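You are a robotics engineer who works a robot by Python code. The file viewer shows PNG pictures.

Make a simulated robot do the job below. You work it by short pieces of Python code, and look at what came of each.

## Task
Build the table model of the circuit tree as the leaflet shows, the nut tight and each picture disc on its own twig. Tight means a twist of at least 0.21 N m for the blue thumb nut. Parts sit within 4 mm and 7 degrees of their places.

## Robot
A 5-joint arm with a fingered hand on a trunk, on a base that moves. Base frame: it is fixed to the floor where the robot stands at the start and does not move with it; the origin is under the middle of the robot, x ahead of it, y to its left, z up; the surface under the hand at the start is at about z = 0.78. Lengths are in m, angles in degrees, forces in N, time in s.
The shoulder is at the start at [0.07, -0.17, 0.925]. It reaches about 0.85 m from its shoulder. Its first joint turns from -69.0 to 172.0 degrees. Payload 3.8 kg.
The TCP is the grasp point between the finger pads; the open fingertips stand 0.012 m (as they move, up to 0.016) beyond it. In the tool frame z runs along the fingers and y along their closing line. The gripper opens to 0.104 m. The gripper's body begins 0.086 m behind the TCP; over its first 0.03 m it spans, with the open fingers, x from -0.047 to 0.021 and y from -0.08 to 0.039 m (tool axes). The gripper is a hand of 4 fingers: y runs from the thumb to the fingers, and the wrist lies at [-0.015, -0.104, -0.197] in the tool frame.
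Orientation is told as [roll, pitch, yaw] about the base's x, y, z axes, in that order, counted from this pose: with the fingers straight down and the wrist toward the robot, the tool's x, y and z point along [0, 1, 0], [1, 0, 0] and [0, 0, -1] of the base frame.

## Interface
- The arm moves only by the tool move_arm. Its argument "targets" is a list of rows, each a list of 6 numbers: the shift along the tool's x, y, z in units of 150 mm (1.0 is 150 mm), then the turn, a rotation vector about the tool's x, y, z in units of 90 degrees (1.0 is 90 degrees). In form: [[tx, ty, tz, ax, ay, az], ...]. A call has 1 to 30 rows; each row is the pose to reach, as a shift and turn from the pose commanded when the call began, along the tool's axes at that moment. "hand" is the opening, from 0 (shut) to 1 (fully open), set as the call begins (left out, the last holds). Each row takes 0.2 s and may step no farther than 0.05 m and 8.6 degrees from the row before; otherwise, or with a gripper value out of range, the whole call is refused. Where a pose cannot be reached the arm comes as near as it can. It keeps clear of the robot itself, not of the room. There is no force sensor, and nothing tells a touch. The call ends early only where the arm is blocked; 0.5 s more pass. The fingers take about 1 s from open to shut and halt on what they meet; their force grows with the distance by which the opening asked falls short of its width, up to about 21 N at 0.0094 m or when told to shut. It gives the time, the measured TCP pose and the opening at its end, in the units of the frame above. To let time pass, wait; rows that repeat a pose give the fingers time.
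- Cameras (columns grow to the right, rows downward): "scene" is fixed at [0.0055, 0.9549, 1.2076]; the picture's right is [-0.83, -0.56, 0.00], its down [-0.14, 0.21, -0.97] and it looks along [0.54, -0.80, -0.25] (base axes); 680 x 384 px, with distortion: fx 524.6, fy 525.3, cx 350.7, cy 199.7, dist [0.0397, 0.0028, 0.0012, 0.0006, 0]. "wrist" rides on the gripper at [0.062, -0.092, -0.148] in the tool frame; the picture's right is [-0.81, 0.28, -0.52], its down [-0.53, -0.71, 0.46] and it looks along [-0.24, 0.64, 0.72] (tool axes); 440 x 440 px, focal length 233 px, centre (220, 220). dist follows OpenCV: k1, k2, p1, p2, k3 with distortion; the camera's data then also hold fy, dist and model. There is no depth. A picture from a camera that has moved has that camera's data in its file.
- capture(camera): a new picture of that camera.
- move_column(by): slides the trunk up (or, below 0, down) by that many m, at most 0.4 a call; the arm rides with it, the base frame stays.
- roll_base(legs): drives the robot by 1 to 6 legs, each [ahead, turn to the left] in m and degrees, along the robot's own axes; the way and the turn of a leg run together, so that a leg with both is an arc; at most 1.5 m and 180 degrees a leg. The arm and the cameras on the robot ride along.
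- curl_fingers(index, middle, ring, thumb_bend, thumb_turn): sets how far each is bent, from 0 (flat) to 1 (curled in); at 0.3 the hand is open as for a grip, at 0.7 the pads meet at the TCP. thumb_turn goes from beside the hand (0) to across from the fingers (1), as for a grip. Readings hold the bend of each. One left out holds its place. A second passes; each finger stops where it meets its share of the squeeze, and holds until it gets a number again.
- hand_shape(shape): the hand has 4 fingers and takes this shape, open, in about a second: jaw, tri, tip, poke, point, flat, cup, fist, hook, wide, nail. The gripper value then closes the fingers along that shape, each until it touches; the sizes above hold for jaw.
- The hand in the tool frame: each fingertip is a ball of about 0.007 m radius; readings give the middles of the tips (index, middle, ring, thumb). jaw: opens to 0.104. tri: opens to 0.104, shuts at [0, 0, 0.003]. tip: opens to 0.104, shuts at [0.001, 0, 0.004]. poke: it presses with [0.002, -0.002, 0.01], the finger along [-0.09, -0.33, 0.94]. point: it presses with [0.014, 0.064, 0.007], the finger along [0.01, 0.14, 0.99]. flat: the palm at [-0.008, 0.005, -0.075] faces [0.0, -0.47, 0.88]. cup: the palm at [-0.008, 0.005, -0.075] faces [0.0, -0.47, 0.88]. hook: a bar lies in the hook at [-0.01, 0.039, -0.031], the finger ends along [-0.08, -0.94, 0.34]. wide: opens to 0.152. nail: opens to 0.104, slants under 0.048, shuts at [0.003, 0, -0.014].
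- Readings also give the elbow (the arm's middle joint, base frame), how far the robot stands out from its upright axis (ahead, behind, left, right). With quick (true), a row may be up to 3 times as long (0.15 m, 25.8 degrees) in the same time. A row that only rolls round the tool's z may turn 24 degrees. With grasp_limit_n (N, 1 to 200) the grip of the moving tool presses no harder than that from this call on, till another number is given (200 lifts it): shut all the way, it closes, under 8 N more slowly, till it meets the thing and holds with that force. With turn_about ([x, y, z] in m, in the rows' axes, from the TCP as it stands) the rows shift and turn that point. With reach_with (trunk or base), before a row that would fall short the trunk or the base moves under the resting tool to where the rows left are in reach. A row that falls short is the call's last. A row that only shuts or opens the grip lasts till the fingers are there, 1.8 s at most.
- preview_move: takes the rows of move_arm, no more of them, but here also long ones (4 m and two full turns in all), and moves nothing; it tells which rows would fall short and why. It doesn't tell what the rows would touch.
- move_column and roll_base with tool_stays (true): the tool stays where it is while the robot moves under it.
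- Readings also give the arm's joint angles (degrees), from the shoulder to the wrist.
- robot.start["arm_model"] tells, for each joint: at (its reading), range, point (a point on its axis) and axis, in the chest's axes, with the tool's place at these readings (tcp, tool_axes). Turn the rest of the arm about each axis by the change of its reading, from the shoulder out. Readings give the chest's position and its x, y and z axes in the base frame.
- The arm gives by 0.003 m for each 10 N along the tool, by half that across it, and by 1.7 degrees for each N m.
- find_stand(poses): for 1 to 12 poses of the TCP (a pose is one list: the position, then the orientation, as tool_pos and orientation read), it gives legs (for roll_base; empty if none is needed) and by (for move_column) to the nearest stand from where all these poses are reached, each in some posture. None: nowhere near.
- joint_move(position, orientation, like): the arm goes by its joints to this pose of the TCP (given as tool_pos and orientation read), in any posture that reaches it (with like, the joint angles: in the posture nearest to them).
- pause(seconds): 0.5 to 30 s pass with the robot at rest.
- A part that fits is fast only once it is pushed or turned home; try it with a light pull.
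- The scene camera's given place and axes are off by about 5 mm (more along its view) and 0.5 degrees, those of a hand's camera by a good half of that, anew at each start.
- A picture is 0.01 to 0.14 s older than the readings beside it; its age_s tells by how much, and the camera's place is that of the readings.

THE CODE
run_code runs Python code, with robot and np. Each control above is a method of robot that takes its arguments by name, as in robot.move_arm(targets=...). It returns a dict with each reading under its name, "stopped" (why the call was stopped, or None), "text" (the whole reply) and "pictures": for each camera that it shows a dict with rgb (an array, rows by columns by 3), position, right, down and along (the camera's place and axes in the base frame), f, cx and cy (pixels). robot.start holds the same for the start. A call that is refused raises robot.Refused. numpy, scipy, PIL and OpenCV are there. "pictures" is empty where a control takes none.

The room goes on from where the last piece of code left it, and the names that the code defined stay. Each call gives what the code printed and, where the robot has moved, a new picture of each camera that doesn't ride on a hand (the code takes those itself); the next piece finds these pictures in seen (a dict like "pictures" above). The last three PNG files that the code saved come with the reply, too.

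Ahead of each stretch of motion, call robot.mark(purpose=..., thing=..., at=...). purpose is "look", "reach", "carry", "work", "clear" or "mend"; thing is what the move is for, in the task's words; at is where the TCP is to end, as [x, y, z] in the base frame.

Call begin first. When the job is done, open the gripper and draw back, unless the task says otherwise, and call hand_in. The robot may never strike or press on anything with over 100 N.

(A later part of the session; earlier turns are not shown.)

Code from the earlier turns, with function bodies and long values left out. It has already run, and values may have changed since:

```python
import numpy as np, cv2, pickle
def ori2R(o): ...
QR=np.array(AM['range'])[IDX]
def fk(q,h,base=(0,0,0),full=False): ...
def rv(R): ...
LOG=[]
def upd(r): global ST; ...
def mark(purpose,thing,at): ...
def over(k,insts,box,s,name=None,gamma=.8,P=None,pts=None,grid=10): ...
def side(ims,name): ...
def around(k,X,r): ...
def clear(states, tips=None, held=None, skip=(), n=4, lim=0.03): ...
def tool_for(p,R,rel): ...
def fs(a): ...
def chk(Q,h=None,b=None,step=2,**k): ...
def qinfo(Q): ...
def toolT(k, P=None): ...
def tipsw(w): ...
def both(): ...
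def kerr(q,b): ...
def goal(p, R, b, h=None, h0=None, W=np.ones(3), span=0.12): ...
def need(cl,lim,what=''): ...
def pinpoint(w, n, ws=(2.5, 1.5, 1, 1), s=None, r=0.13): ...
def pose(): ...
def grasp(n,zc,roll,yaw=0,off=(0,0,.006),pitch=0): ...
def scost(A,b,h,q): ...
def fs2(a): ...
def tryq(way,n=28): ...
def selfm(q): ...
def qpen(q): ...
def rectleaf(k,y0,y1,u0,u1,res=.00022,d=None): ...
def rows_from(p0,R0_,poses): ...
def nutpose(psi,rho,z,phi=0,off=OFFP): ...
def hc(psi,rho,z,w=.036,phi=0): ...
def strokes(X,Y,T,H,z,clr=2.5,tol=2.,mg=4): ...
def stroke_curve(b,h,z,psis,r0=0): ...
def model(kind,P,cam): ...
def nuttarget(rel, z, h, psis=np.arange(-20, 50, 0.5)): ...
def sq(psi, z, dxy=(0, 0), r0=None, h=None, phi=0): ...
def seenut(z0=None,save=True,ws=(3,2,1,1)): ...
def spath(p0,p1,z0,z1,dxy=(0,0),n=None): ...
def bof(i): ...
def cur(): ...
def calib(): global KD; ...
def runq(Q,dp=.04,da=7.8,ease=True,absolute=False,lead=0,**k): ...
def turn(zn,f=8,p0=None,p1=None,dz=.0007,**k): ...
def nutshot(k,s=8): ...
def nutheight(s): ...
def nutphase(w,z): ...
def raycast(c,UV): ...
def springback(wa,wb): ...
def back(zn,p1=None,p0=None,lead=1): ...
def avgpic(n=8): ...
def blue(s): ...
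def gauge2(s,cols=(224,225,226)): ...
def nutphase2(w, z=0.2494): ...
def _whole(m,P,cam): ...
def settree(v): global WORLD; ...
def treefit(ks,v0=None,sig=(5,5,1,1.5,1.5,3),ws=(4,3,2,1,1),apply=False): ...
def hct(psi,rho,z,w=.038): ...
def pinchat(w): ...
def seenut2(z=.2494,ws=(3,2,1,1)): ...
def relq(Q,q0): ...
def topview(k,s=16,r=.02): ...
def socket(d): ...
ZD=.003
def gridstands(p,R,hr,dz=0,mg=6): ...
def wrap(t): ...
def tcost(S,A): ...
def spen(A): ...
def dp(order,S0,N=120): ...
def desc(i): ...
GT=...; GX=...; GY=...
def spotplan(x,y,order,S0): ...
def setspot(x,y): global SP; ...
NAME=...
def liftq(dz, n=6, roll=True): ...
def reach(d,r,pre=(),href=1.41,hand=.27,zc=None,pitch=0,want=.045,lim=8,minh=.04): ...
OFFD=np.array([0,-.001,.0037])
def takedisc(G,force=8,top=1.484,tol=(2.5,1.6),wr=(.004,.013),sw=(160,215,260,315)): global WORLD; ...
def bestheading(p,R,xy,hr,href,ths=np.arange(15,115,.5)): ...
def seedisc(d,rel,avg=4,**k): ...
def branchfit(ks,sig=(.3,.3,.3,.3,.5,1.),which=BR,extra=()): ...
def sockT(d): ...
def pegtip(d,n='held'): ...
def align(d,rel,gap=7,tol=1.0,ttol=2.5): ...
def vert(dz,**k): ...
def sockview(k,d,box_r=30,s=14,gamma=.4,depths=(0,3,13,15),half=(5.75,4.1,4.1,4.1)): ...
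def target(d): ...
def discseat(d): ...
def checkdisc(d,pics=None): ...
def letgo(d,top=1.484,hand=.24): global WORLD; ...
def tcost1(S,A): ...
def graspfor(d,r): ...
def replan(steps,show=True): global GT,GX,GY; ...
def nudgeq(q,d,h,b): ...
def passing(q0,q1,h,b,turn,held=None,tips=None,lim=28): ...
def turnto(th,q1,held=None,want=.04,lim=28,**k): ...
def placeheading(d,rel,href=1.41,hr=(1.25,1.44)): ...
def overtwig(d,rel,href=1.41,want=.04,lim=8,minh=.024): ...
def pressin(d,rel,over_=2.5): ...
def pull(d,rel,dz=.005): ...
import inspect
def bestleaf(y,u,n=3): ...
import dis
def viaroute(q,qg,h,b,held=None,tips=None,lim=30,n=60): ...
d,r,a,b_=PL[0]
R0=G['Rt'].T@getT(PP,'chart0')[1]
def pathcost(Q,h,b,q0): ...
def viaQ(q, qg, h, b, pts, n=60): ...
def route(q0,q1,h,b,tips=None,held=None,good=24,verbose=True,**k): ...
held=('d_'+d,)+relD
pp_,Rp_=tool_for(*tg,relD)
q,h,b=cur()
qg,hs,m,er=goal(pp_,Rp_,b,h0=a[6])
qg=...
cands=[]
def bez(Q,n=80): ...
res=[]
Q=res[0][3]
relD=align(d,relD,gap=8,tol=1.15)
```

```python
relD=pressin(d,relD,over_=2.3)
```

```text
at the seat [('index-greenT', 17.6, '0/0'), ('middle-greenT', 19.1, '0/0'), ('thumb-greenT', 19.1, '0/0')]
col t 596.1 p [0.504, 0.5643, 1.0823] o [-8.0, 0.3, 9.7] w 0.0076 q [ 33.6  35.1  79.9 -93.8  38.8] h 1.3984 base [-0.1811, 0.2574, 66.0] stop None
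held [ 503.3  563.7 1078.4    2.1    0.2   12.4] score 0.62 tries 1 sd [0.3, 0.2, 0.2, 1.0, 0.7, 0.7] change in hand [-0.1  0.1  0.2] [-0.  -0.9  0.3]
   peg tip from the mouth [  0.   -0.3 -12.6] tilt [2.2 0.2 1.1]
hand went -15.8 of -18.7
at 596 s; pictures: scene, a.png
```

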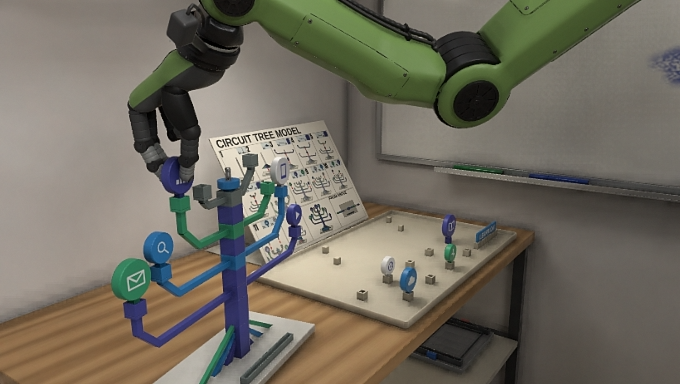

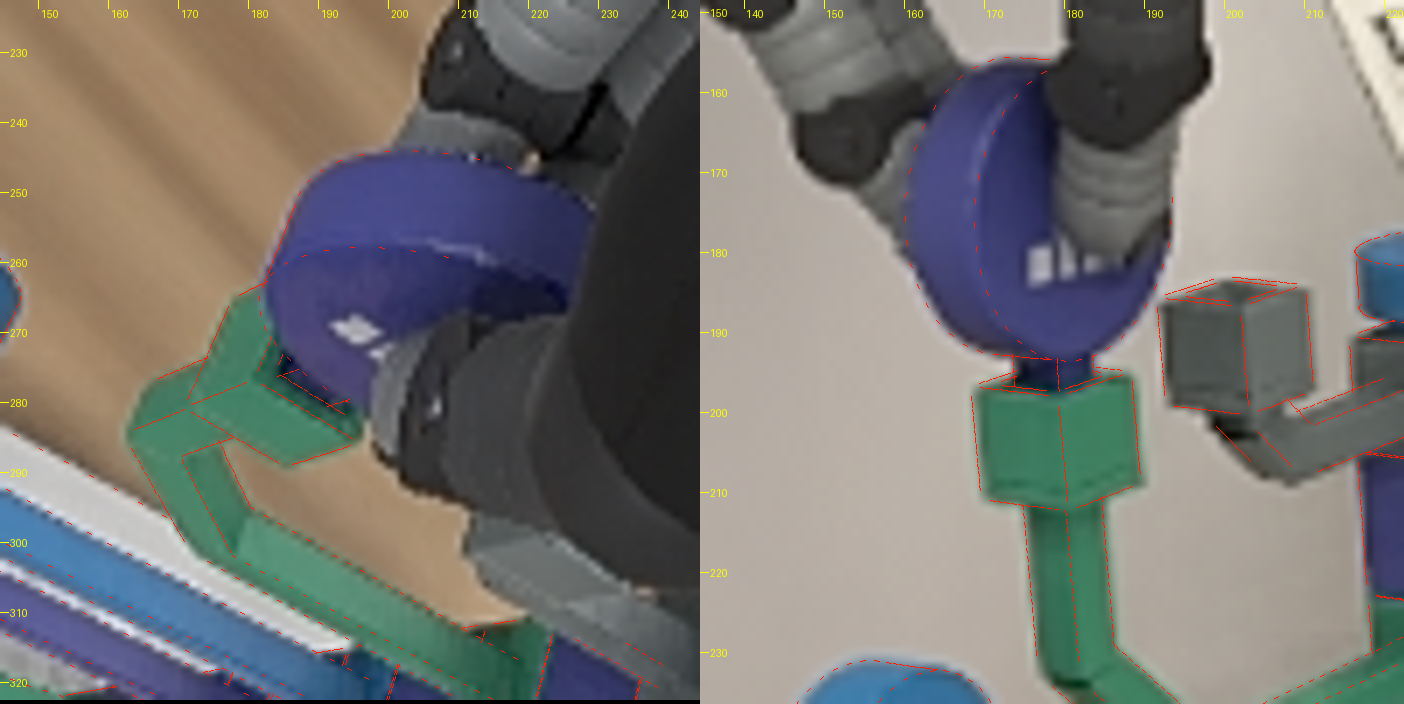

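```python
letgo(d)
PL=replan([['person'],['clock','cloud'],['sign','book']])
```

```text
arm t 597.6 p [0.5043, 0.5636, 1.0815] o [-8.1, 0.6, 9.7] w 0.0244 q [ 33.5  35.1  79.8 -93.7  38.9] h 1.3982 base [-0.1811, 0.2574, 66.0] stop None
   tips [[0.0087, 0.0184, 0.0043], [-0.0089, 0.0204, 0.0038], [0.0001, -0.0194, 0.003]]
 [('thumb-chartT', 4.8), ('index-chartT', 7.1), ('middle-chartT', 8.7)]
col t 599.2 p [0.5059, 0.5636, 1.1649] o [-8.1, 0.6, 9.7] w 0.0244 q [ 33.5  35.1  79.6 -93.6  38.8] h 1.4832 base [-0.1811, 0.2574, 66.0] stop None
chart off its place by [-0.4  0.2  0.2] mm [-0.4 -0.7  1.4] deg
41.0
  person -27 40) h1.42 q[-14, 41, 70, -53, 46] -> 60) h1.42 q[23, 42, 79, -94, 28]
  cloud  -29 60) h1.42 q[-19, 41, 78, -71, 63] -> 65) h1.44 q[25, 45, 80, -101, 28]
  clock   17 65) h1.38 q[-50, 61, 59, 6, 125] -> 24) h1.38 q[57, -8, 51, -74, 23]
  book   -31 24) h1.39 q[21, 38, 36, -36, 9] -> 72) h1.43 q[24, 47, 77, -103, 32]
  sign   -23 54) h1.40 q[-41, 51, 42, -10, 82] -> 86) h1.40 q[2, 41, 55, -66, 65]
at 599 s; pictures: scene, a.png
```

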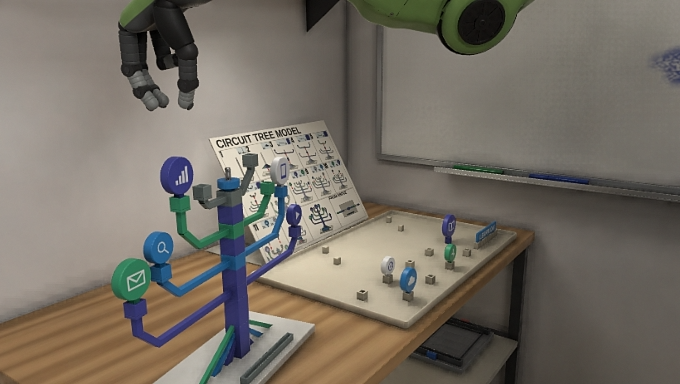

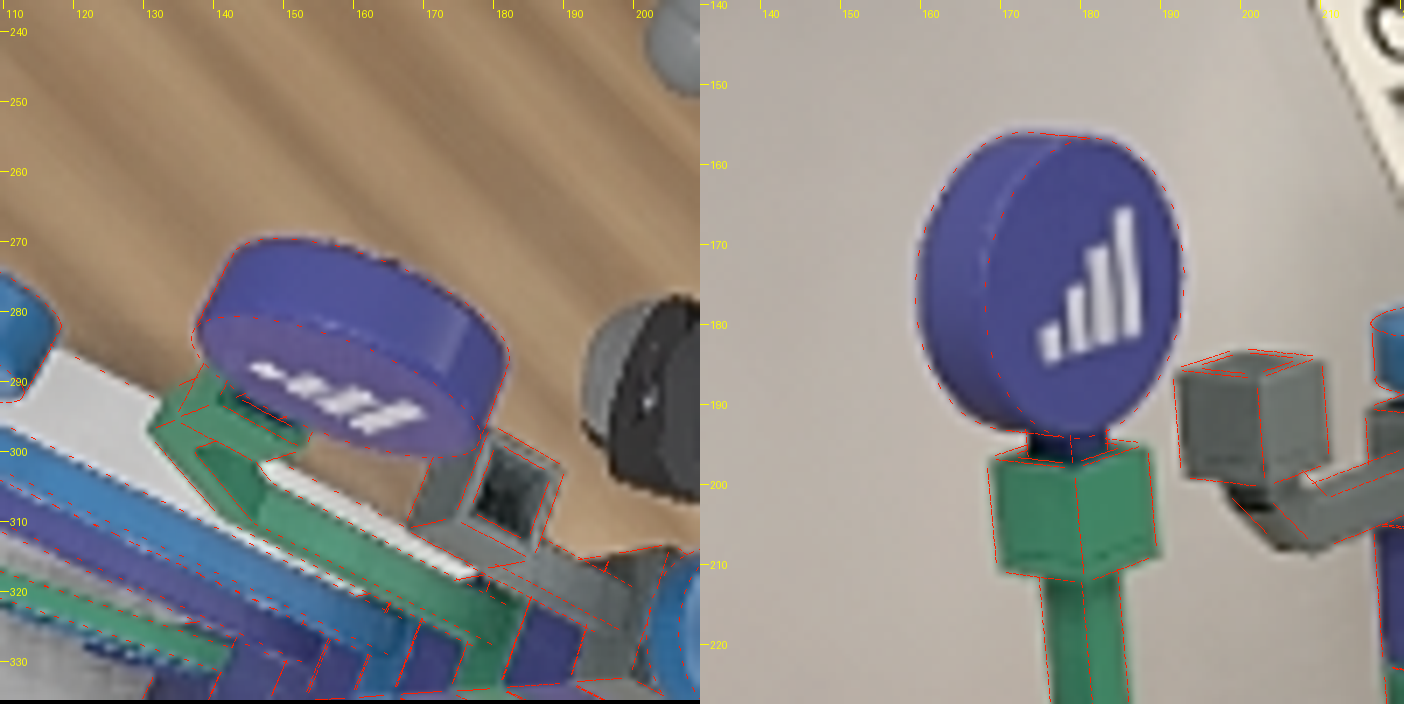

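```python
q,h,b=cur(); print(b)
def table(dd,heads,rs=np.arange(-45,31,1.)):
    global GX,GY,GT
    GT=np.array(heads,float); GX=np.full(len(GT),b[0]); GY=np.full(len(GT),b[1]); T={t:[[],[]] for t in GT}
    for r_ in rs:
        pg,Rg,rel=graspfor(dd,r_); pp_,Rp_=tool_for(*target(dd),rel)
        for k,(p_,R_,hr) in enumerate([(pg,Rg,(1.15,1.44)),(pp_,Rp_,(1.15,1.455))]):
            for a_ in gridstands(p_,R_,hr): T[a_[5]][k].append((r_,a_[6]))
    for t in GT:
        f=lambda L:'%3d(h%.2f)..%3d(h%.2f) n%d'%(L[0]+L[-1]+(len(L),)) if L else '-'
        print('  %s %5.1f pick %s | place %s'%(dd,t,f(T[t][0]),f(T[t][1])))
for dd in ['person','cloud','clock','book']: table(dd,[40,45,50,55,60,63,b[2],70,75])
```

```text
[-0.1808  0.2602 65.9295]
  person  40.0 pick -45(h1.27)..-26(h1.43) n20 | place  -7(h1.28).. -7(h1.40) n2
  person  45.0 pick -45(h1.31).. 30(h1.34) n21 | place -11(h1.43)..-11(h1.43) n1
  person  50.0 pick -45(h1.35).. 30(h1.36) n39 | place -17(h1.32)..-16(h1.42) n3
  person  55.0 pick -45(h1.38).. 27(h1.38) n36 | place -22(h1.39)..-21(h1.43) n2
  person  60.0 pick -45(h1.40).. 25(h1.40) n28 | place -29(h1.35)..-26(h1.45) n4
  person  63.0 pick -45(h1.42).. 14(h1.43) n25 | place -33(h1.35)..-30(h1.44) n4
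  person  65.9 pick -45(h1.43).. 13(h1.43) n17 | place -37(h1.36)..-34(h1.44) n4
  person  70.0 pick  -9(h1.42).. -6(h1.44) n4 | place -44(h1.35)..-39(h1.45) n6
  person  75.0 pick -12(h1.43)..-11(h1.44) n2 | place -
  cloud  40.0 pick -28(h1.21)..-11(h1.44) n18 | place  -2(h1.29).. -2(h1.29) n1
  cloud  45.0 pick -33(h1.23)..-14(h1.44) n20 | place  -7(h1.35).. -7(h1.43) n2
  cloud  50.0 pick -39(h1.24).. 23(h1.34) n24 | place -12(h1.38)..-12(h1.38) n2
  cloud  55.0 pick -44(h1.26).. 30(h1.39) n35 | place -17(h1.43)..-17(h1.43) n1
  cloud  60.0 pick -45(h1.31).. 30(h1.43) n38 | place -23(h1.42)..-23(h1.42) n1
  cloud  63.0 pick -45(h1.34).. 21(h1.44) n28 | place -27(h1.41)..-27(h1.41) n1
  cloud  65.9 pick -45(h1.37).. 14(h1.44) n21 | place -31(h1.41)..-30(h1.45) n2
  cloud  70.0 pick -45(h1.40)..  7(h1.43) n12 | place -37(h1.41)..-36(h1.44) n2
  cloud  75.0 pick -45(h1.44)..  2(h1.43) n3 | place -44(h1.43)..-43(h1.45) n2
  clock  40.0 pick -35(h1.16)..-17(h1.43) n19 | place   9(h1.22).. 10(h1.16) n2
  clock  45.0 pick -42(h1.16)..-20(h1.43) n23 | place   5(h1.27)..  6(h1.22) n2
  clock  50.0 pick -45(h1.22)..-24(h1.43) n22 | place   1(h1.28)..  1(h1.28) n1
  clock  55.0 pick -45(h1.29).. 30(h1.33) n24 | place  -4(h1.32).. -4(h1.42) n2
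  clock  60.0 pick -45(h1.34).. 30(h1.36) n23 | place  -9(h1.33).. -9(h1.42) n2
  clock  63.0 pick -45(h1.37).. 30(h1.38) n26 | place -12(h1.31)..-12(h1.44) n2
  clock  65.9 pick -45(h1.39).. 30(h1.39) n28 | place -15(h1.45)..-15(h1.45) n1
  clock  70.0 pick -45(h1.42).. 29(h1.40) n21 | place -20(h1.44)..-20(h1.44) n1
  clock  75.0 pick   5(h1.39).. 16(h1.42) n12 | place -27(h1.42)..-27(h1.42) n1
  book  40.0 pick -45(h1.35)..-38(h1.40) n8 | place   3(h1.29)..  4(h1.23) n2
  book  45.0 pick -45(h1.37)..-41(h1.40) n5 | place  -1(h1.31).. -1(h1.31) n1
  book  50.0 pick -45(h1.39)..  6(h1.27) n4 | place  -5(h1.30).. -5(h1.30) n1
  book  55.0 pick -45(h1.40)..-45(h1.40) n1 | place -
  book  60.0 pick - | place -16(h1.43)..-16(h1.43) n1
  book  63.0 pick - | place -
  book  65.9 pick - | place -23(h1.43)..-23(h1.43) n1
  book  70.0 pick - | place -29(h1.39)..-28(h1.45) n2
  book  75.0 pick - | place -36(h1.41)..-35(h1.45) n2
at 599 s; pictures: none, as the robot has not moved
```

```python
def same(dd,heads,rs=np.arange(-45,31,.5),hp=1.445,hq=1.455):
    global GX,GY,GT
    GT=np.array(heads,float); GX=np.full(len(GT),b[0]); GY=np.full(len(GT),b[1]); T={t:[] for t in GT}
    for r_ in rs:
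        pg,Rg,rel=graspfor(dd,r_); pp_,Rp_=tool_for(*target(dd),rel); B=gridstands(pp_,Rp_,(1.2,hq))
        if not len(B): continue
        A=gridstands(pg,Rg,(1.2,hp))
        for a_ in A:
            for b2 in B:
                if a_[5]==b2[5]: T[a_[5]].append((r_,a_,b2))
    for t in GT:
        if T[t]: r_,a_,b2=T[t][len(T[t])//2]; print('  %s %.1f n%d r %.1f pick'%(dd,t,len(T[t]),r_),fs2(a_)[15:],'place',fs2(b2)[15:])
    return T
for dd in ['person','cloud','clock','book']: same(dd,[44,48,52,56,58,60,62,64,b[2],68,70,72])
```

```text
cloud 72.0 n1 r -40.0 pick  h1.44 q[-23, 40, 67, -73, 69] place  h1.41 q[19, 53, 81, -108, 28]
at 599 s; pictures: none, as the robot has not moved
```

```python
import types
mine=['A','B','c','res','ims','R0','p0','p1','x0','z0','ys','Q','Qi','Qb','Q2','u','y','b','k','rr','f','n','it','pf','i0','r2','rel','rel0','m','er','hs','tg','held','w','s','vv','pg','Rg','pt','Rt','dd','cands','qu','qv','b2','im','X','cl','x','q','h','a','d','r','same','table','bez','viaQ','pathcost','bestleaf','viaroute']
def gl(co):
    o=set(i.argval for i in dis.get_instructions(co) if i.opname in('LOAD_GLOBAL','LOAD_NAME'))
    for c_ in co.co_consts:
        if isinstance(c_,types.CodeType): o|=gl(c_)
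    return o
for nm,fn in list(globals().items()):
    if isinstance(fn,types.FunctionType) and fn.__globals__ is globals():
        o=gl(fn.__code__)&set(mine)
        if o: print(nm,sorted(o))
print(R0)
```

```text
ori2R ['R0']
R2ori ['R0']
plan2 ['cands']
swing ['bez']
route ['pathcost', 'viaQ']
plan1 ['cands']
nutshot ['X']
table ['b']
same ['b']
[[ 0.0086  0.9929 -0.1186]
 [ 1.     -0.009  -0.0022]
 [-0.0032 -0.1185 -0.9929]]
at 599 s; pictures: none, as the robot has not moved
```

```python
R0=np.array([[0,1.,0],[1,0,0],[0,0,-1]])
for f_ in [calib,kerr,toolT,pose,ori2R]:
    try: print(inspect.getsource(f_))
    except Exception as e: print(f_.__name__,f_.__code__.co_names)
q,h,b=cur(); p_,R_=fk(q,h,b); pt,Rt=pose(); print((pt-p_)*1000,np.degrees(rv(Rt@R_.T)),kerr(q,b)*1000)
w,s=avgpic(4); print(np.degrees(rv(toolT(w)[1]@Rt.T)))
checkdisc('chart',(w,s))
```

```text
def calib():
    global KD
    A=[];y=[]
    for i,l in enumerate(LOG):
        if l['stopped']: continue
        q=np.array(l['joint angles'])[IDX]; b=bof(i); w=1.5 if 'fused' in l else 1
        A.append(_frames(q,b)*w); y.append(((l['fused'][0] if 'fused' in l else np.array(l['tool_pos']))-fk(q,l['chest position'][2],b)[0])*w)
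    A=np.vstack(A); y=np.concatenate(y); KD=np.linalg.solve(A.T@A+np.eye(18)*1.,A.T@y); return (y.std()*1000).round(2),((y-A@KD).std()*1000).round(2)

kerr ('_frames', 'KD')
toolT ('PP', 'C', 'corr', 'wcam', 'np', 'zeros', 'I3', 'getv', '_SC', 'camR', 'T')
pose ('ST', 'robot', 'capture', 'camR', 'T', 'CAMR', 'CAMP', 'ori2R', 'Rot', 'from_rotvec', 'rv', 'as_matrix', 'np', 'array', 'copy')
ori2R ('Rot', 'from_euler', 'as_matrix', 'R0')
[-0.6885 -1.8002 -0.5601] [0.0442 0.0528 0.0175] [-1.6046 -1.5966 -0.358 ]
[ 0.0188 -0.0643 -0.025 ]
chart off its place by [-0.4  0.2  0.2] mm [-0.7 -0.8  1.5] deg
at 599 s; pictures: a.png
```

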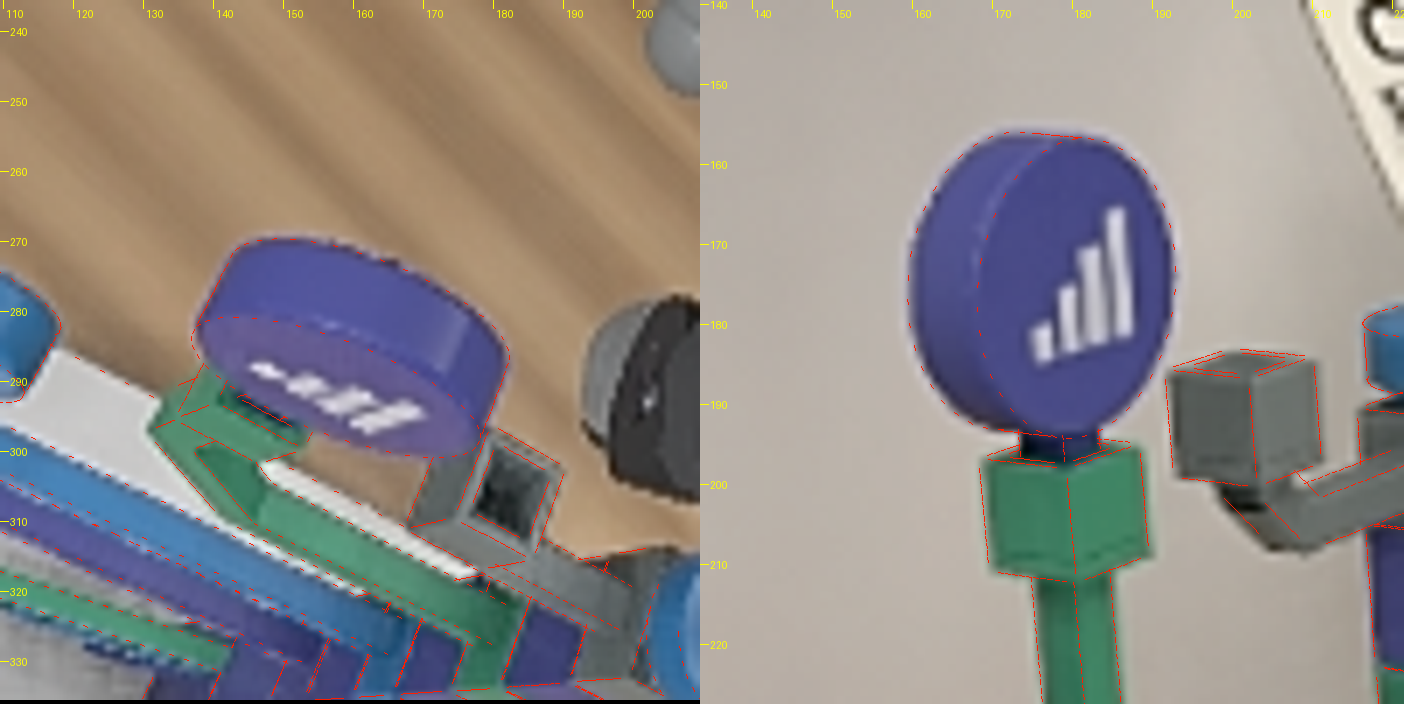

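```python
print(list(LOG[-1].keys()))
for l in LOG[-14:]:
    t_=l.get('time',l.get('t')); print(t_, None if 'fused' not in l else ((l['fused'][0]-np.array(l['tool_pos']))*1000).round(1))
```

```text
['stopped', 'text', 'time_s', 'tool_pos', 'orientation', 'width', 'shape', 'bend', 'fingertips', 'joint angles', 'elbow', 'trunk travel left (down, up)', 'robot x, y, heading', 'stands out', 'chest position', 'chest axes', 'fused']
None None
None None
None None
None None
None [ 0.3 -1.   0.5]
None [ 1.1 -0.7  0.7]
None [0.7 0.5 0.5]
None [-0.1  0.6  0.5]
None [ 0.9  0.1 -1.1]
None [ 0.3 -0.9  0.2]
None [-0.2 -0.7  0.3]
None [ 0.2 -1.2  1. ]
None [ 0.7 -0.5 -1. ]
None [ 0.4 -0.7  0.6]
at 599 s; pictures: none, as the robot has not moved
```

```python
q,h,b=cur()
for dd in ['person','cloud','clock','book']: same(dd,[44,48,52,56,58,60,62,64,b[2],68,70,72])
PL=replan([['person'],['clock','cloud'],['sign','book']])
```

```text
person 48.0 n4 r -14.5 pick  h1.44 q[-31, 48, 67, -30, 73] place  h1.36 q[32, 32, 88, -94, 21]
  person 52.0 n10 r -17.5 pick  h1.40 q[-45, 56, 78, -37, 87] place  h1.41 q[25, 35, 86, -89, 26]
  person 56.0 n9 r -22.5 pick  h1.39 q[-51, 58, 81, -43, 93] place  h1.40 q[22, 40, 87, -92, 28]
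  person 58.0 n11 r -25.0 pick  h1.39 q[-53, 58, 81, -45, 94] place  h1.40 q[20, 42, 87, -93, 29]
  person 60.0 n12 r -27.0 pick  h1.39 q[-54, 57, 81, -47, 95] place  h1.41 q[18, 44, 87, -92, 31]
  person 62.0 n14 r -30.0 pick  h1.39 q[-54, 56, 80, -49, 94] place  h1.40 q[16, 46, 87, -94, 31]
  person 64.0 n15 r -33.0 pick  h1.39 q[-54, 54, 79, -52, 92] place  h1.40 q[14, 49, 87, -96, 32]
  person 65.9 n16 r -35.5 pick  h1.39 q[-54, 53, 78, -54, 92] place  h1.40 q[12, 50, 86, -96, 33]
  person 68.0 n17 r -39.0 pick  h1.39 q[-53, 52, 76, -56, 90] place  h1.40 q[10, 52, 86, -98, 33]
  person 70.0 n15 r -41.5 pick  h1.39 q[-53, 50, 75, -58, 89] place  h1.41 q[7, 54, 85, -97, 35]
  person 72.0 n9 r -43.0 pick  h1.39 q[-54, 49, 73, -58, 89] place  h1.43 q[4, 54, 82, -95, 38]
  cloud 44.0 n5 r -5.0 pick  h1.43 q[-14, 35, 81, -47, 59] place  h1.29 q[51, 24, 88, -107, 17]
  cloud 48.0 n3 r -9.0 pick  h1.41 q[-20, 40, 87, -54, 65] place  h1.41 q[34, 28, 86, -93, 24]
  cloud 52.0 n4 r -13.0 pick  h1.40 q[-24, 43, 90, -58, 70] place  h1.42 q[31, 32, 87, -93, 26]
  cloud 56.0 n5 r -18.0 pick  h1.39 q[-28, 46, 91, -64, 73] place  h1.40 q[30, 37, 89, -98, 26]
  cloud 58.0 n5 r -20.5 pick  h1.39 q[-29, 47, 91, -66, 75] place  h1.40 q[28, 40, 89, -99, 27]
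  cloud 60.0 n5 r -22.5 pick  h1.39 q[-31, 47, 90, -67, 76] place  h1.43 q[24, 42, 88, -97, 29]
  cloud 62.0 n5 r -25.5 pick  h1.39 q[-32, 48, 90, -70, 77] place  h1.41 q[24, 44, 89, -100, 29]
  cloud 64.0 n5 r -28.0 pick  h1.39 q[-33, 48, 89, -71, 77] place  h1.42 q[21, 46, 88, -100, 30]
  cloud 65.9 n6 r -30.5 pick  h1.39 q[-34, 47, 88, -73, 78] place  h1.43 q[18, 48, 88, -100, 31]
  cloud 68.0 n7 r -34.0 pick  h1.39 q[-34, 47, 87, -76, 77] place  h1.42 q[17, 50, 88, -102, 31]
  cloud 70.0 n7 r -37.0 pick  h1.39 q[-34, 47, 86, -77, 77] place  h1.42 q[15, 52, 87, -102, 32]
  cloud 72.0 n8 r -40.0 pick  h1.39 q[-35, 47, 84, -79, 77] place  h1.43 q[12, 54, 86, -103, 33]
  book 44.0 n5 r 1.5 pick  h1.29 q[-54, 75, 48, 17, 112] place  h1.27 q[54, 19, 85, -105, 21]
  book 52.0 n5 r -6.0 pick  h1.33 q[-54, 67, 42, 12, 107] place  h1.28 q[49, 29, 89, -108, 21]
  book 56.0 n5 r -10.5 pick  h1.34 q[-53, 63, 40, 9, 104] place  h1.41 q[32, 32, 86, -94, 29]
  book 58.0 n4 r -12.5 pick  h1.35 q[-53, 61, 38, 8, 103] place  h1.43 q[30, 34, 86, -94, 31]
  book 60.0 n4 r -14.5 pick  h1.35 q[-53, 59, 36, 7, 102] place  h1.44 q[28, 36, 85, -93, 32]
  book 64.0 n2 r -21.0 pick  h1.36 q[-54, 56, 36, 1, 100] place  h1.36 q[32, 43, 89, -105, 27]
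30.7
  person -35 66) h1.39 q[-54, 53, 78, -53, 92] -> 66) h1.41 q[11, 50, 86, -95, 34]
  clock    5 66) h1.41 q[-43, 55, 62, -13, 111] -> 48) h1.41 q[38, 18, 78, -83, 32]
  cloud   -9 48) h1.41 q[-20, 40, 87, -54, 65] -> 48) h1.41 q[35, 28, 86, -93, 24]
  book     3 48) h1.30 q[-51, 70, 40, 23, 111] -> 42) h1.41 q[40, 16, 80, -86, 25]
  sign    -9 42) h1.40 q[-32, 53, 42, 5, 76] -> 83) h1.39 q[-10, 44, 69, -57, 78]
at 599 s; pictures: none, as the robot has not moved
```

```python
def dry(Q,held=None,tips=None):
    q,h,b=cur(); print(chk(Q,held=held,tips=tips,lim=.06,step=1),qinfo(Q))
    for x_ in list(Q[::max(1,len(Q)//8)])+[Q[-1]]: print('  ',x_.round(),fk(x_,h,b)[0].round(3))
def planreach(d,r,href,zc=None,pitch=0,want=.045):
    zc=ZD if zc is None else zc; calib(); q,h,b=cur(); pg,Rg,rel=grasp(d+'0',zc,r,off=OFFD,pitch=pitch)
    qg,hs,m,er=goal(pg,Rg,b,h0=href); print('goal',qg.round(1),round(hs,3),'margin',round(m),'tilt left',round(er,2),'way down',round(h-hs,3))
    Q=route(q,qg,h,b,want=want,tips=tipsw(.03),ramp=(.2,.25)); dry(Q,tips=tipsw(.03)); return Q
def goreach(d,r,Q,zc=None,pitch=0,hand=.27):
    zc=ZD if zc is None else zc; n=d+'0'; mark('reach',NAME[d],grasp(n,zc,r,off=OFFD,pitch=pitch)[0]); need(chk(Q,tips=tipsw(.03),lim=.06,step=1),8); runq(Q,absolute=True,hand=hand)
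    return lookat(d,r,zc,pitch)
def lookat(d,r,zc=None,pitch=0):
    zc=ZD if zc is None else zc; n=d+'0'
    w,s=both(); vv=pinpoint(w,n); pg,Rg,rel=grasp(n,zc,r,off=OFFD,pitch=pitch); pt,Rt=toolT(w); print('to go',((pg-pt)*1000).round(1),np.degrees(rv(Rg@Rt.T)).round(1),'width',ST['width'])
    side([over(w,vv,around(w,pg,60),6),over(s,vv,around(s,pg+[0,0,.02],40),9)],'a.png')
    return dict(d=d,n=n,r=r,zc=zc,pitch=pitch,pg=pg,Rg=Rg,pt=pt,Rt=Rt)
d,r,a,b_=PL[0]; r=-35.5; Q=planreach(d,r,a[6])
```

```text
goal [-53.1  52.9  77.  -53.5  91.1] 1.39 margin 13 tilt left 0.01 way down 0.093
[('middle-grayT', 43.4, '18/60'), ('index-grayT', 47.6, '19/60'), ('index-nutT', 48.3, '18/60'), ('index-stand', 48.4, '16/60')] margin [13.0, 59.0, 38.0, 18.0, 81.0] jump 3.0
   [ 31.  36.  83. -94.  39.] [0.504 0.553 1.165]
   [ 15.  41.  99. -97.  45.] [0.472 0.492 1.14 ]
   [  1.  43. 105. -95.  52.] [0.441 0.442 1.092]
   [-10.  44. 105. -90.  61.] [0.421 0.389 1.035]
   [-19.  45. 100. -83.  69.] [0.413 0.325 0.982]
   [-27.  47.  94. -75.  76.] [0.416 0.25  0.941]
   [-34.  49.  87. -67.  82.] [0.424 0.171 0.918]
   [-41.  51.  81. -60.  87.] [0.429 0.092 0.912]
   [-49.  53.  78. -55.  90.] [0.42  0.016 0.916]
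   [-53.  53.  77. -54.  91.] [ 0.406 -0.018  0.918]
at 599 s; pictures: none, as the robot has not moved
```

```python
G=goreach(d,r,Q)
```

```text
[('middle-grayT', 43.4, '18/60'), ('index-grayT', 47.6, '19/60'), ('index-nutT', 48.3, '18/60'), ('index-stand', 48.4, '16/60')]
arm t 603.5 p [0.4041, -0.0176, 0.9174] o [-35.2, 0.0, -2.1] w 0.0277 q [-52.9  52.8  77.3 -53.9  91.1] h 1.4831 base [-0.1811, 0.2574, 66.0] stop None
person0 [403.6 -21.6 819.2   0.    0.   -1.5] pic [ 0.77 -0.14 -0.76 -0.02  0.03  0.02]
to go [  1.4  -2.9 -92.9] [-0.2  0.1  0.6] width 0.0277
at 603 s; pictures: scene, a.png
```

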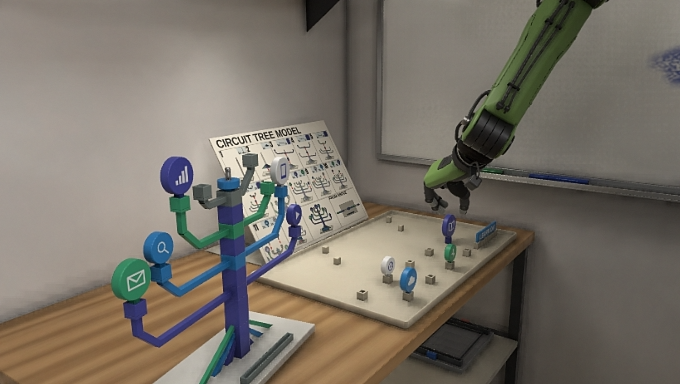

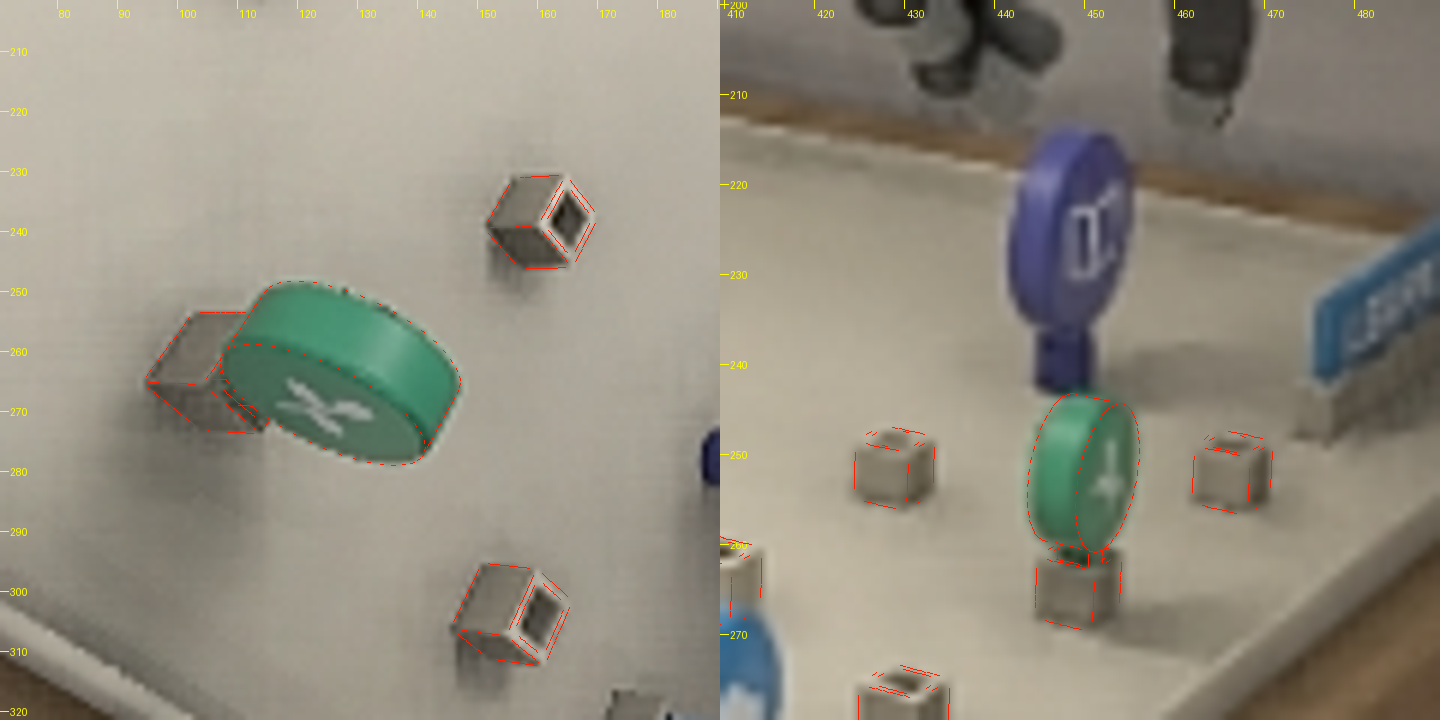

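```python
relD=takedisc(G)
```

```text
off along x 2.9, along closing 1.5, down 92.9 [-0.2  0.1  0.6]
arm t 604.0 p [0.4045, -0.0203, 0.9174] o [-35.6, 0.4, -1.7] w 0.0277 q [-53.   52.8  76.7 -53.1  90.5] h 1.4831 base [-0.1811, 0.2574, 66.0] stop None
  now [ -0.8  -0.2 -92.4] [ 0.   0.2 -0.1]
person0 [403.5 -21.5 819.2   0.    0.   -0.5] pic [ 0.47  1.09 -1.41 -0.08  0.01 -0.03]
 [('index-h_person', 15.3), ('thumb-h_person', 20.0), ('middle-h_person', 23.6)]
col t 605.6 p [0.4041, -0.0197, 0.8245] o [-35.6, 0.4, -1.6] w 0.0277 q [-52.9  52.7  76.6 -53.   90.4] h 1.3916 base [-0.1811, 0.2574, 66.0] stop None
person0 [403.4 -21.2 819.2   0.    0.   -0.3] pic [ 0.6   0.11 -0.56 -0.04 -0.02  0.03]
left [ 0.1  0.9 -1.2]
arm t 606.9 p [0.4059, -0.0194, 0.825] o [-35.6, 0.4, -1.7] w 0.0076 q [-52.8  52.7  76.5 -53.   90.3] h 1.3916 base [-0.1811, 0.2574, 66.0] stop None
   tips [[0.0088, 0.0099, 0.0039], [-0.0091, 0.009, 0.0044], [0.0, -0.0142, 0.0034]]
col t 608.5 p [0.4051, -0.0196, 0.9166] o [-35.6, 0.4, -1.7] w 0.0067 q [-52.8  52.7  76.5 -53.   90.3] h 1.4832 base [-0.1811, 0.2574, 66.0] stop None
   tips 0.0067 [[0.0088, 0.0099, 0.0039], [-0.0091, 0.009, 0.0044], [0.0003, -0.0131, 0.0028]]
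held [402.3 -21.4 910.5   1.2  -1.1  -2.6] score 0.55 tries 10 sd [0.6, 0.8, 0.7, 0.7, 0.6, 0.9] change in hand [-0.6 -1.4 -0.2] [ 1.2 -1.1 -2.4]
at 609 s; pictures: scene, b.png, a.png
```

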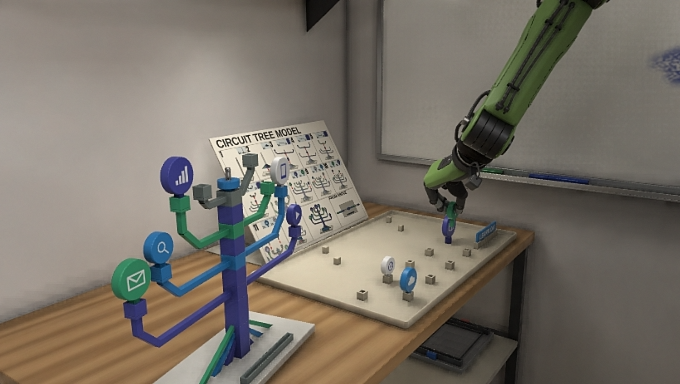

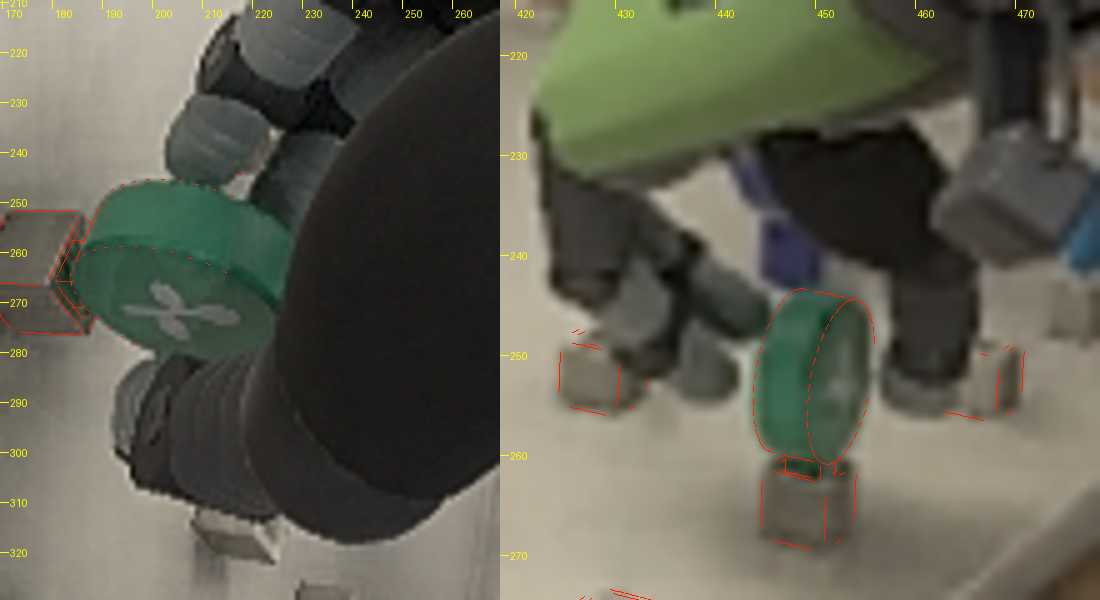

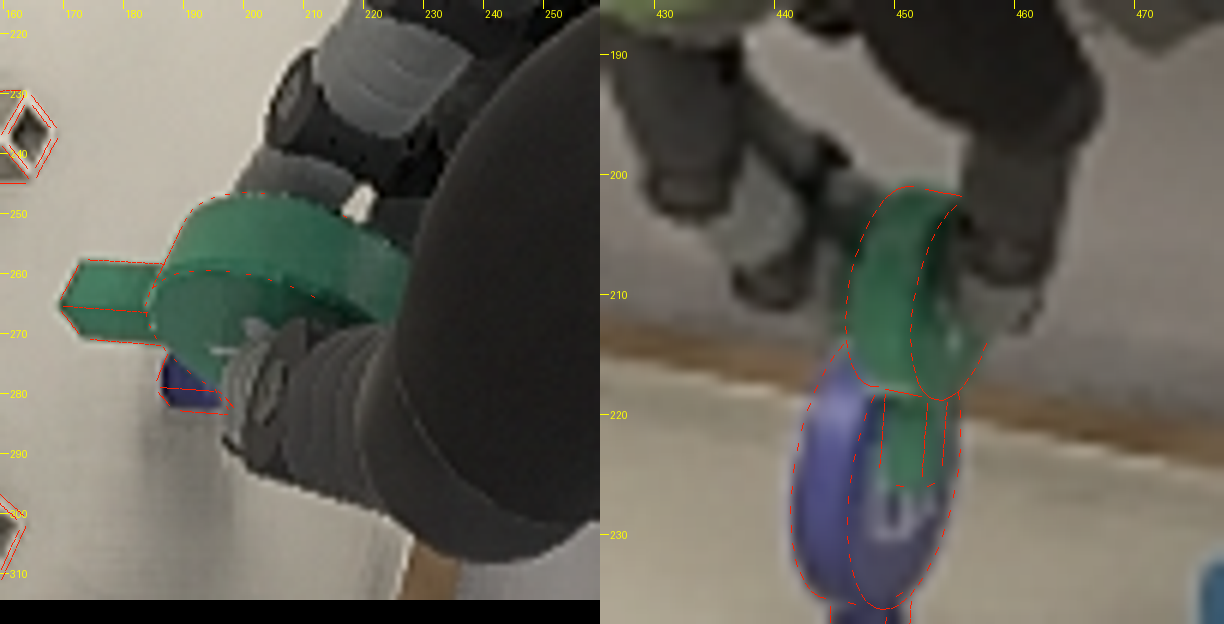

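```python
def plancarry(d,rel,href=1.41,want=.04,minh=.024):
    calib(); q,h,b=cur(); held=('d_'+d,)+rel; tg=target(d); pp_,Rp_=tool_for(*tg,rel)
    qg,hs,m,er=goal(pp_,Rp_,b,h0=href); print('goal',qg.round(1),round(hs,3),'margin',round(m),'self',round(selfm(qg)),'tilt left',round(er,2),'way down',round(h-hs,3))
    if hs>h-minh: hs=h-minh; qg,_,m,er=goal(pp_,Rp_,b,h=hs); print('  at the lowest hover: tilt left',round(er,2))
    for _ in range(2): qg,_,m,er=goal(tg[0]-fk(qg,hs,b)[1]@rel[0],Rp_,b,h=hs)
    Q=route(q,qg,h,b,held=held,want=want,keepR=.5,ramp=(.2,.2)); dry(Q,held=held)
    print('down',clear([(qg,x,b) for x in np.linspace(h,hs,6)],lim=.04)); return Q
def gocarry(d,rel,Q):
    mark('carry',NAME[d],tool_for(*target(d),rel)[0]); need(chk(Q,held=('d_'+d,)+rel,lim=.06,step=1),8); runq(Q,absolute=True); return seedisc(d,rel)
a=placeheading(d,relD,b_[6]); Q=plancarry(d,relD,b_[6])
```

```text
place from (-0.18 0.26 66) h1.40 q[13, 50, 86, -96, 30]
goal [ 13.4  50.2  85.6 -96.7  29.6] 1.397 margin 18 self 60 tilt left 0.01 way down 0.087
[('held-grayT', 37.4, '59/60'), ('held-phoneT', 38.4, '51/60'), ('palm-phoneT', 47.8, '34/60'), ('index-phoneT', 48.0, '39/60')] margin [14.0, 73.0, 55.0, 13.0, 83.0] jump 1.5
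   [-52.  53.  77. -55.  89.] [ 0.411 -0.011  0.918]
   [-45.  53.  79. -63.  82.] [0.436 0.037 0.934]
   [-39.  54.  81. -70.  75.] [0.46  0.082 0.954]
   [-32.  55.  83. -77.  68.] [0.482 0.127 0.981]
   [-24.  56.  85. -84.  61.] [0.5   0.173 1.015]
   [-16.  56.  87. -92.  53.] [0.512 0.218 1.053]
   [ -7.  56.  89. -98.  46.] [0.518 0.262 1.092]
   [   2.   54.   89. -102.   38.] [0.523 0.305 1.125]
   [  10.   52.   87. -100.   32.] [0.535 0.354 1.142]
   [ 13.  50.  86. -97.  30.] [0.543 0.378 1.142]
down [('middle-phoneT', 12.0, '5/5'), ('index-greenT', 12.4, '5/5'), ('thumb-grayT', 12.8, '5/5'), ('index-grayT', 16.6, '4/5')]
at 609 s; pictures: none, as the robot has not moved
```

```python
relD=gocarry(d,relD,Q)
```

```text
[('held-grayT', 37.4, '59/60'), ('held-phoneT', 38.4, '51/60'), ('palm-phoneT', 47.8, '34/60'), ('index-phoneT', 48.0, '39/60')]
arm t 611.7 p [0.5409, 0.3757, 1.1441] o [-36.7, 1.4, 11.8] w 0.0067 q [ 13.5  50.4  85.7 -97.   29.4] h 1.4832 base [-0.1811, 0.2574, 66.0] stop None
held [ 539.3  375.2 1139.2    0.8    0.9   11.8] score 0.59 tries 1 sd [0.4, 0.4, 0.3, 0.7, 0.5, 0.9] change in hand [ 0.1 -0.3 -1. ] [0.8 0.9 1.1]
   peg tip from the mouth [-0.6  1.4 77.8] tilt [0.8 0.9 0.4]
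at 612 s; pictures: scene, a.png
```

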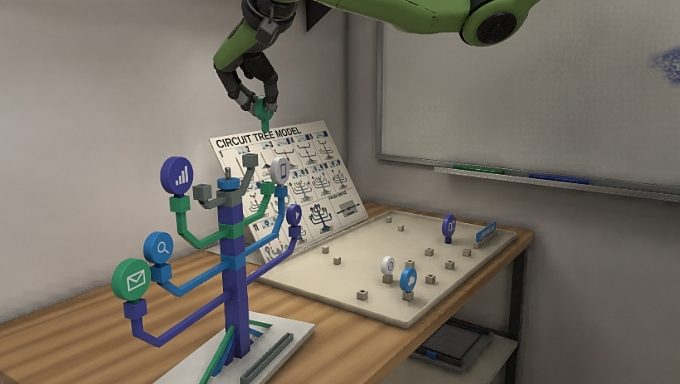

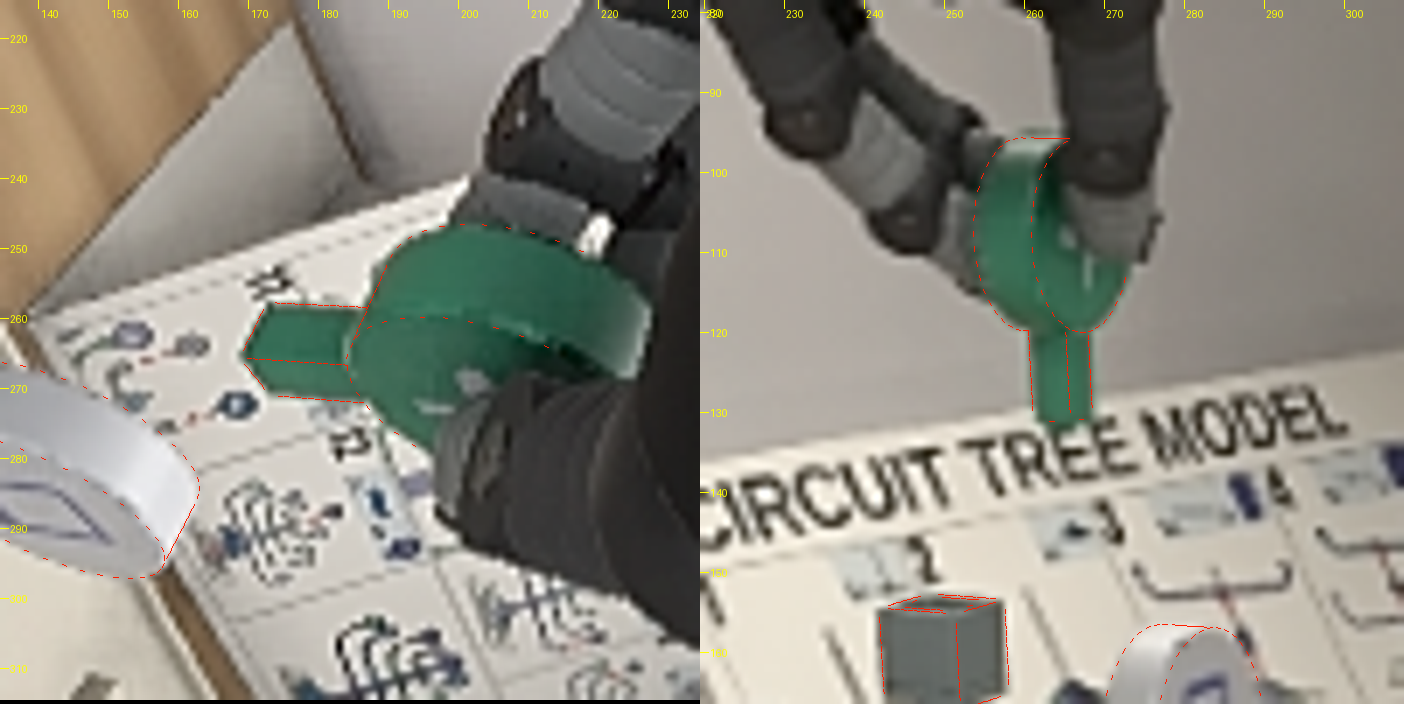

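```python
relD=align(d,relD,tol=1.2)
```

```text
col t 613.1 p [0.5411, 0.3754, 1.0741] o [-36.7, 1.3, 11.8] w 0.0059 q [ 13.5  50.4  85.8 -97.   29.5] h 1.4124 base [-0.1811, 0.2574, 66.0] stop None
held [ 539.   375.9 1069.5   -0.1    2.8    9.6] score 0.50 tries 3 sd [0.5, 0.4, 0.4, 0.7, 0.6, 1.0] change in hand [ 0.6  0.2 -0.3] [-0.9  2.  -2.1]
   peg tip from the mouth [-1.9  1.6  8.1] tilt [-0.1  2.8 -1.7]
   correct [-1.9  1.6  8.1] [-0.1  2.8 -1.7] left [0.3 0.2 0.2]
arm t 613.9 p [0.5416, 0.3743, 1.0705] o [-36.1, -1.4, 13.2] w 0.0059 q [ 10.1  51.4  88.3 -94.8  32.7] h 1.4124 base [-0.1811, 0.2574, 66.0] stop None
held [ 539.1  373.5 1064.9    0.9   -1.    11.9] score 0.57 tries 1 sd [0.5, 0.5, 0.4, 0.7, 0.6, 0.9] change in hand [ 0.  -0.8 -0.5] [ 0.2 -1.2  0.9]
   peg tip from the mouth [-0.1 -0.3  3.5] tilt [ 0.9 -1.   0.5]
at 614 s; pictures: scene, a.png
```

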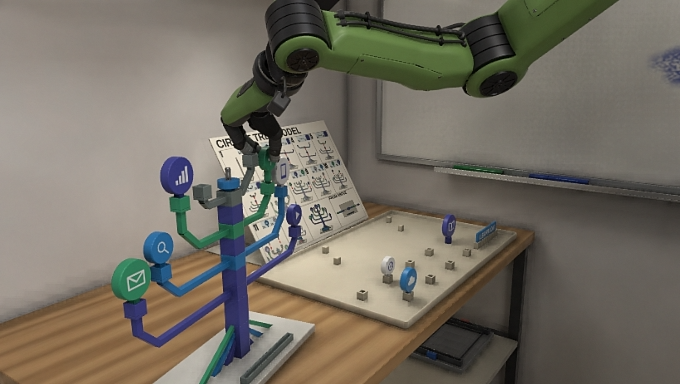

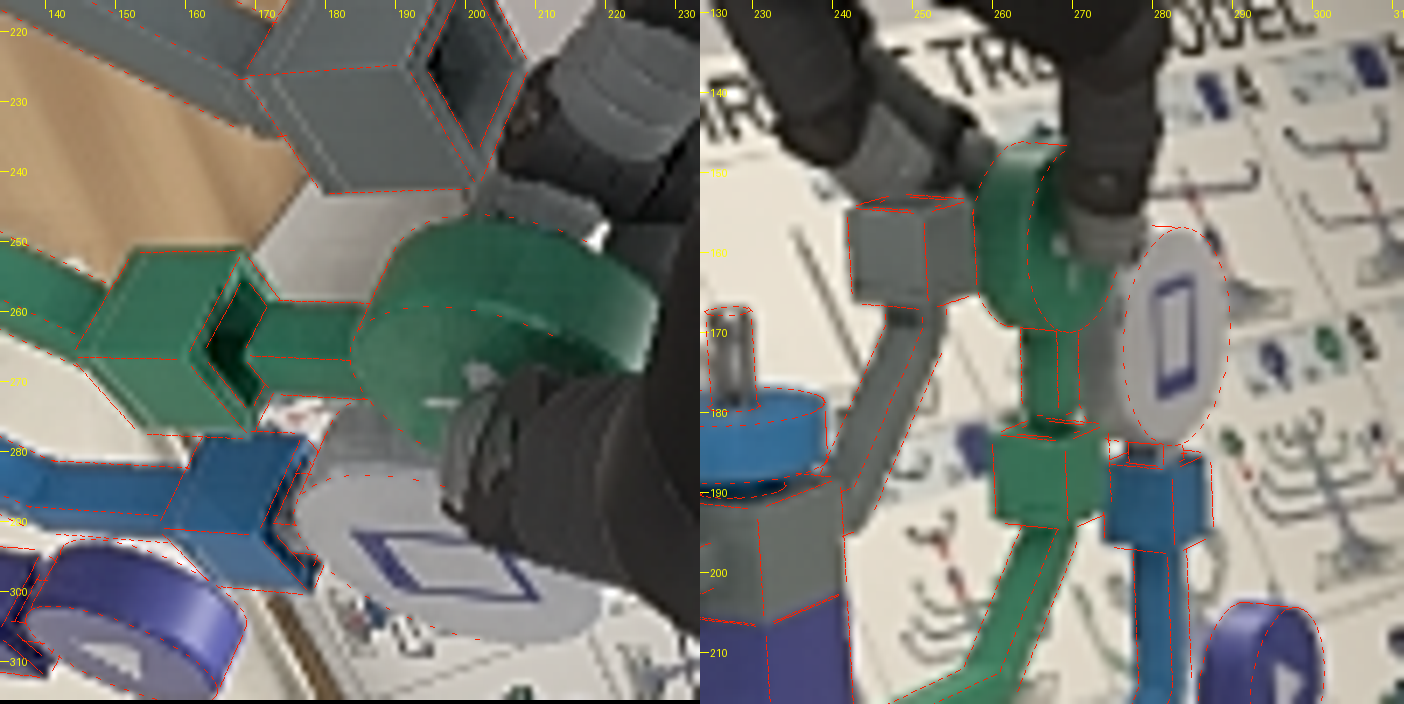

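```python
relD=pressin(d,relD,over_=2.2)
```

```text
at the seat [('middle-phoneT', 9.2, '0/0'), ('index-greenT', 11.3, '0/0'), ('thumb-grayT', 13.4, '0/0'), ('thumb-phoneT', 14.5, '0/0')]
col t 614.7 p [0.5422, 0.3759, 1.0548] o [-36.2, -1.5, 13.1] w 0.006 q [ 10.4  51.5  88.3 -94.9  32.5] h 1.3947 base [-0.1811, 0.2574, 66.0] stop None
held [ 539.5  375.  1050.     1.7   -0.1   10.1] score 0.48 tries 3 sd [0.5, 0.5, 0.4, 1.3, 0.9, 1.0] change in hand [-0.3  0.8  0.1] [ 0.8  1.  -1.9]
   peg tip from the mouth [  0.1   1.5 -11.4] tilt [ 1.7 -0.1 -1.2]
hand went -15.0 of -18.7
at 615 s; pictures: scene, a.png
```

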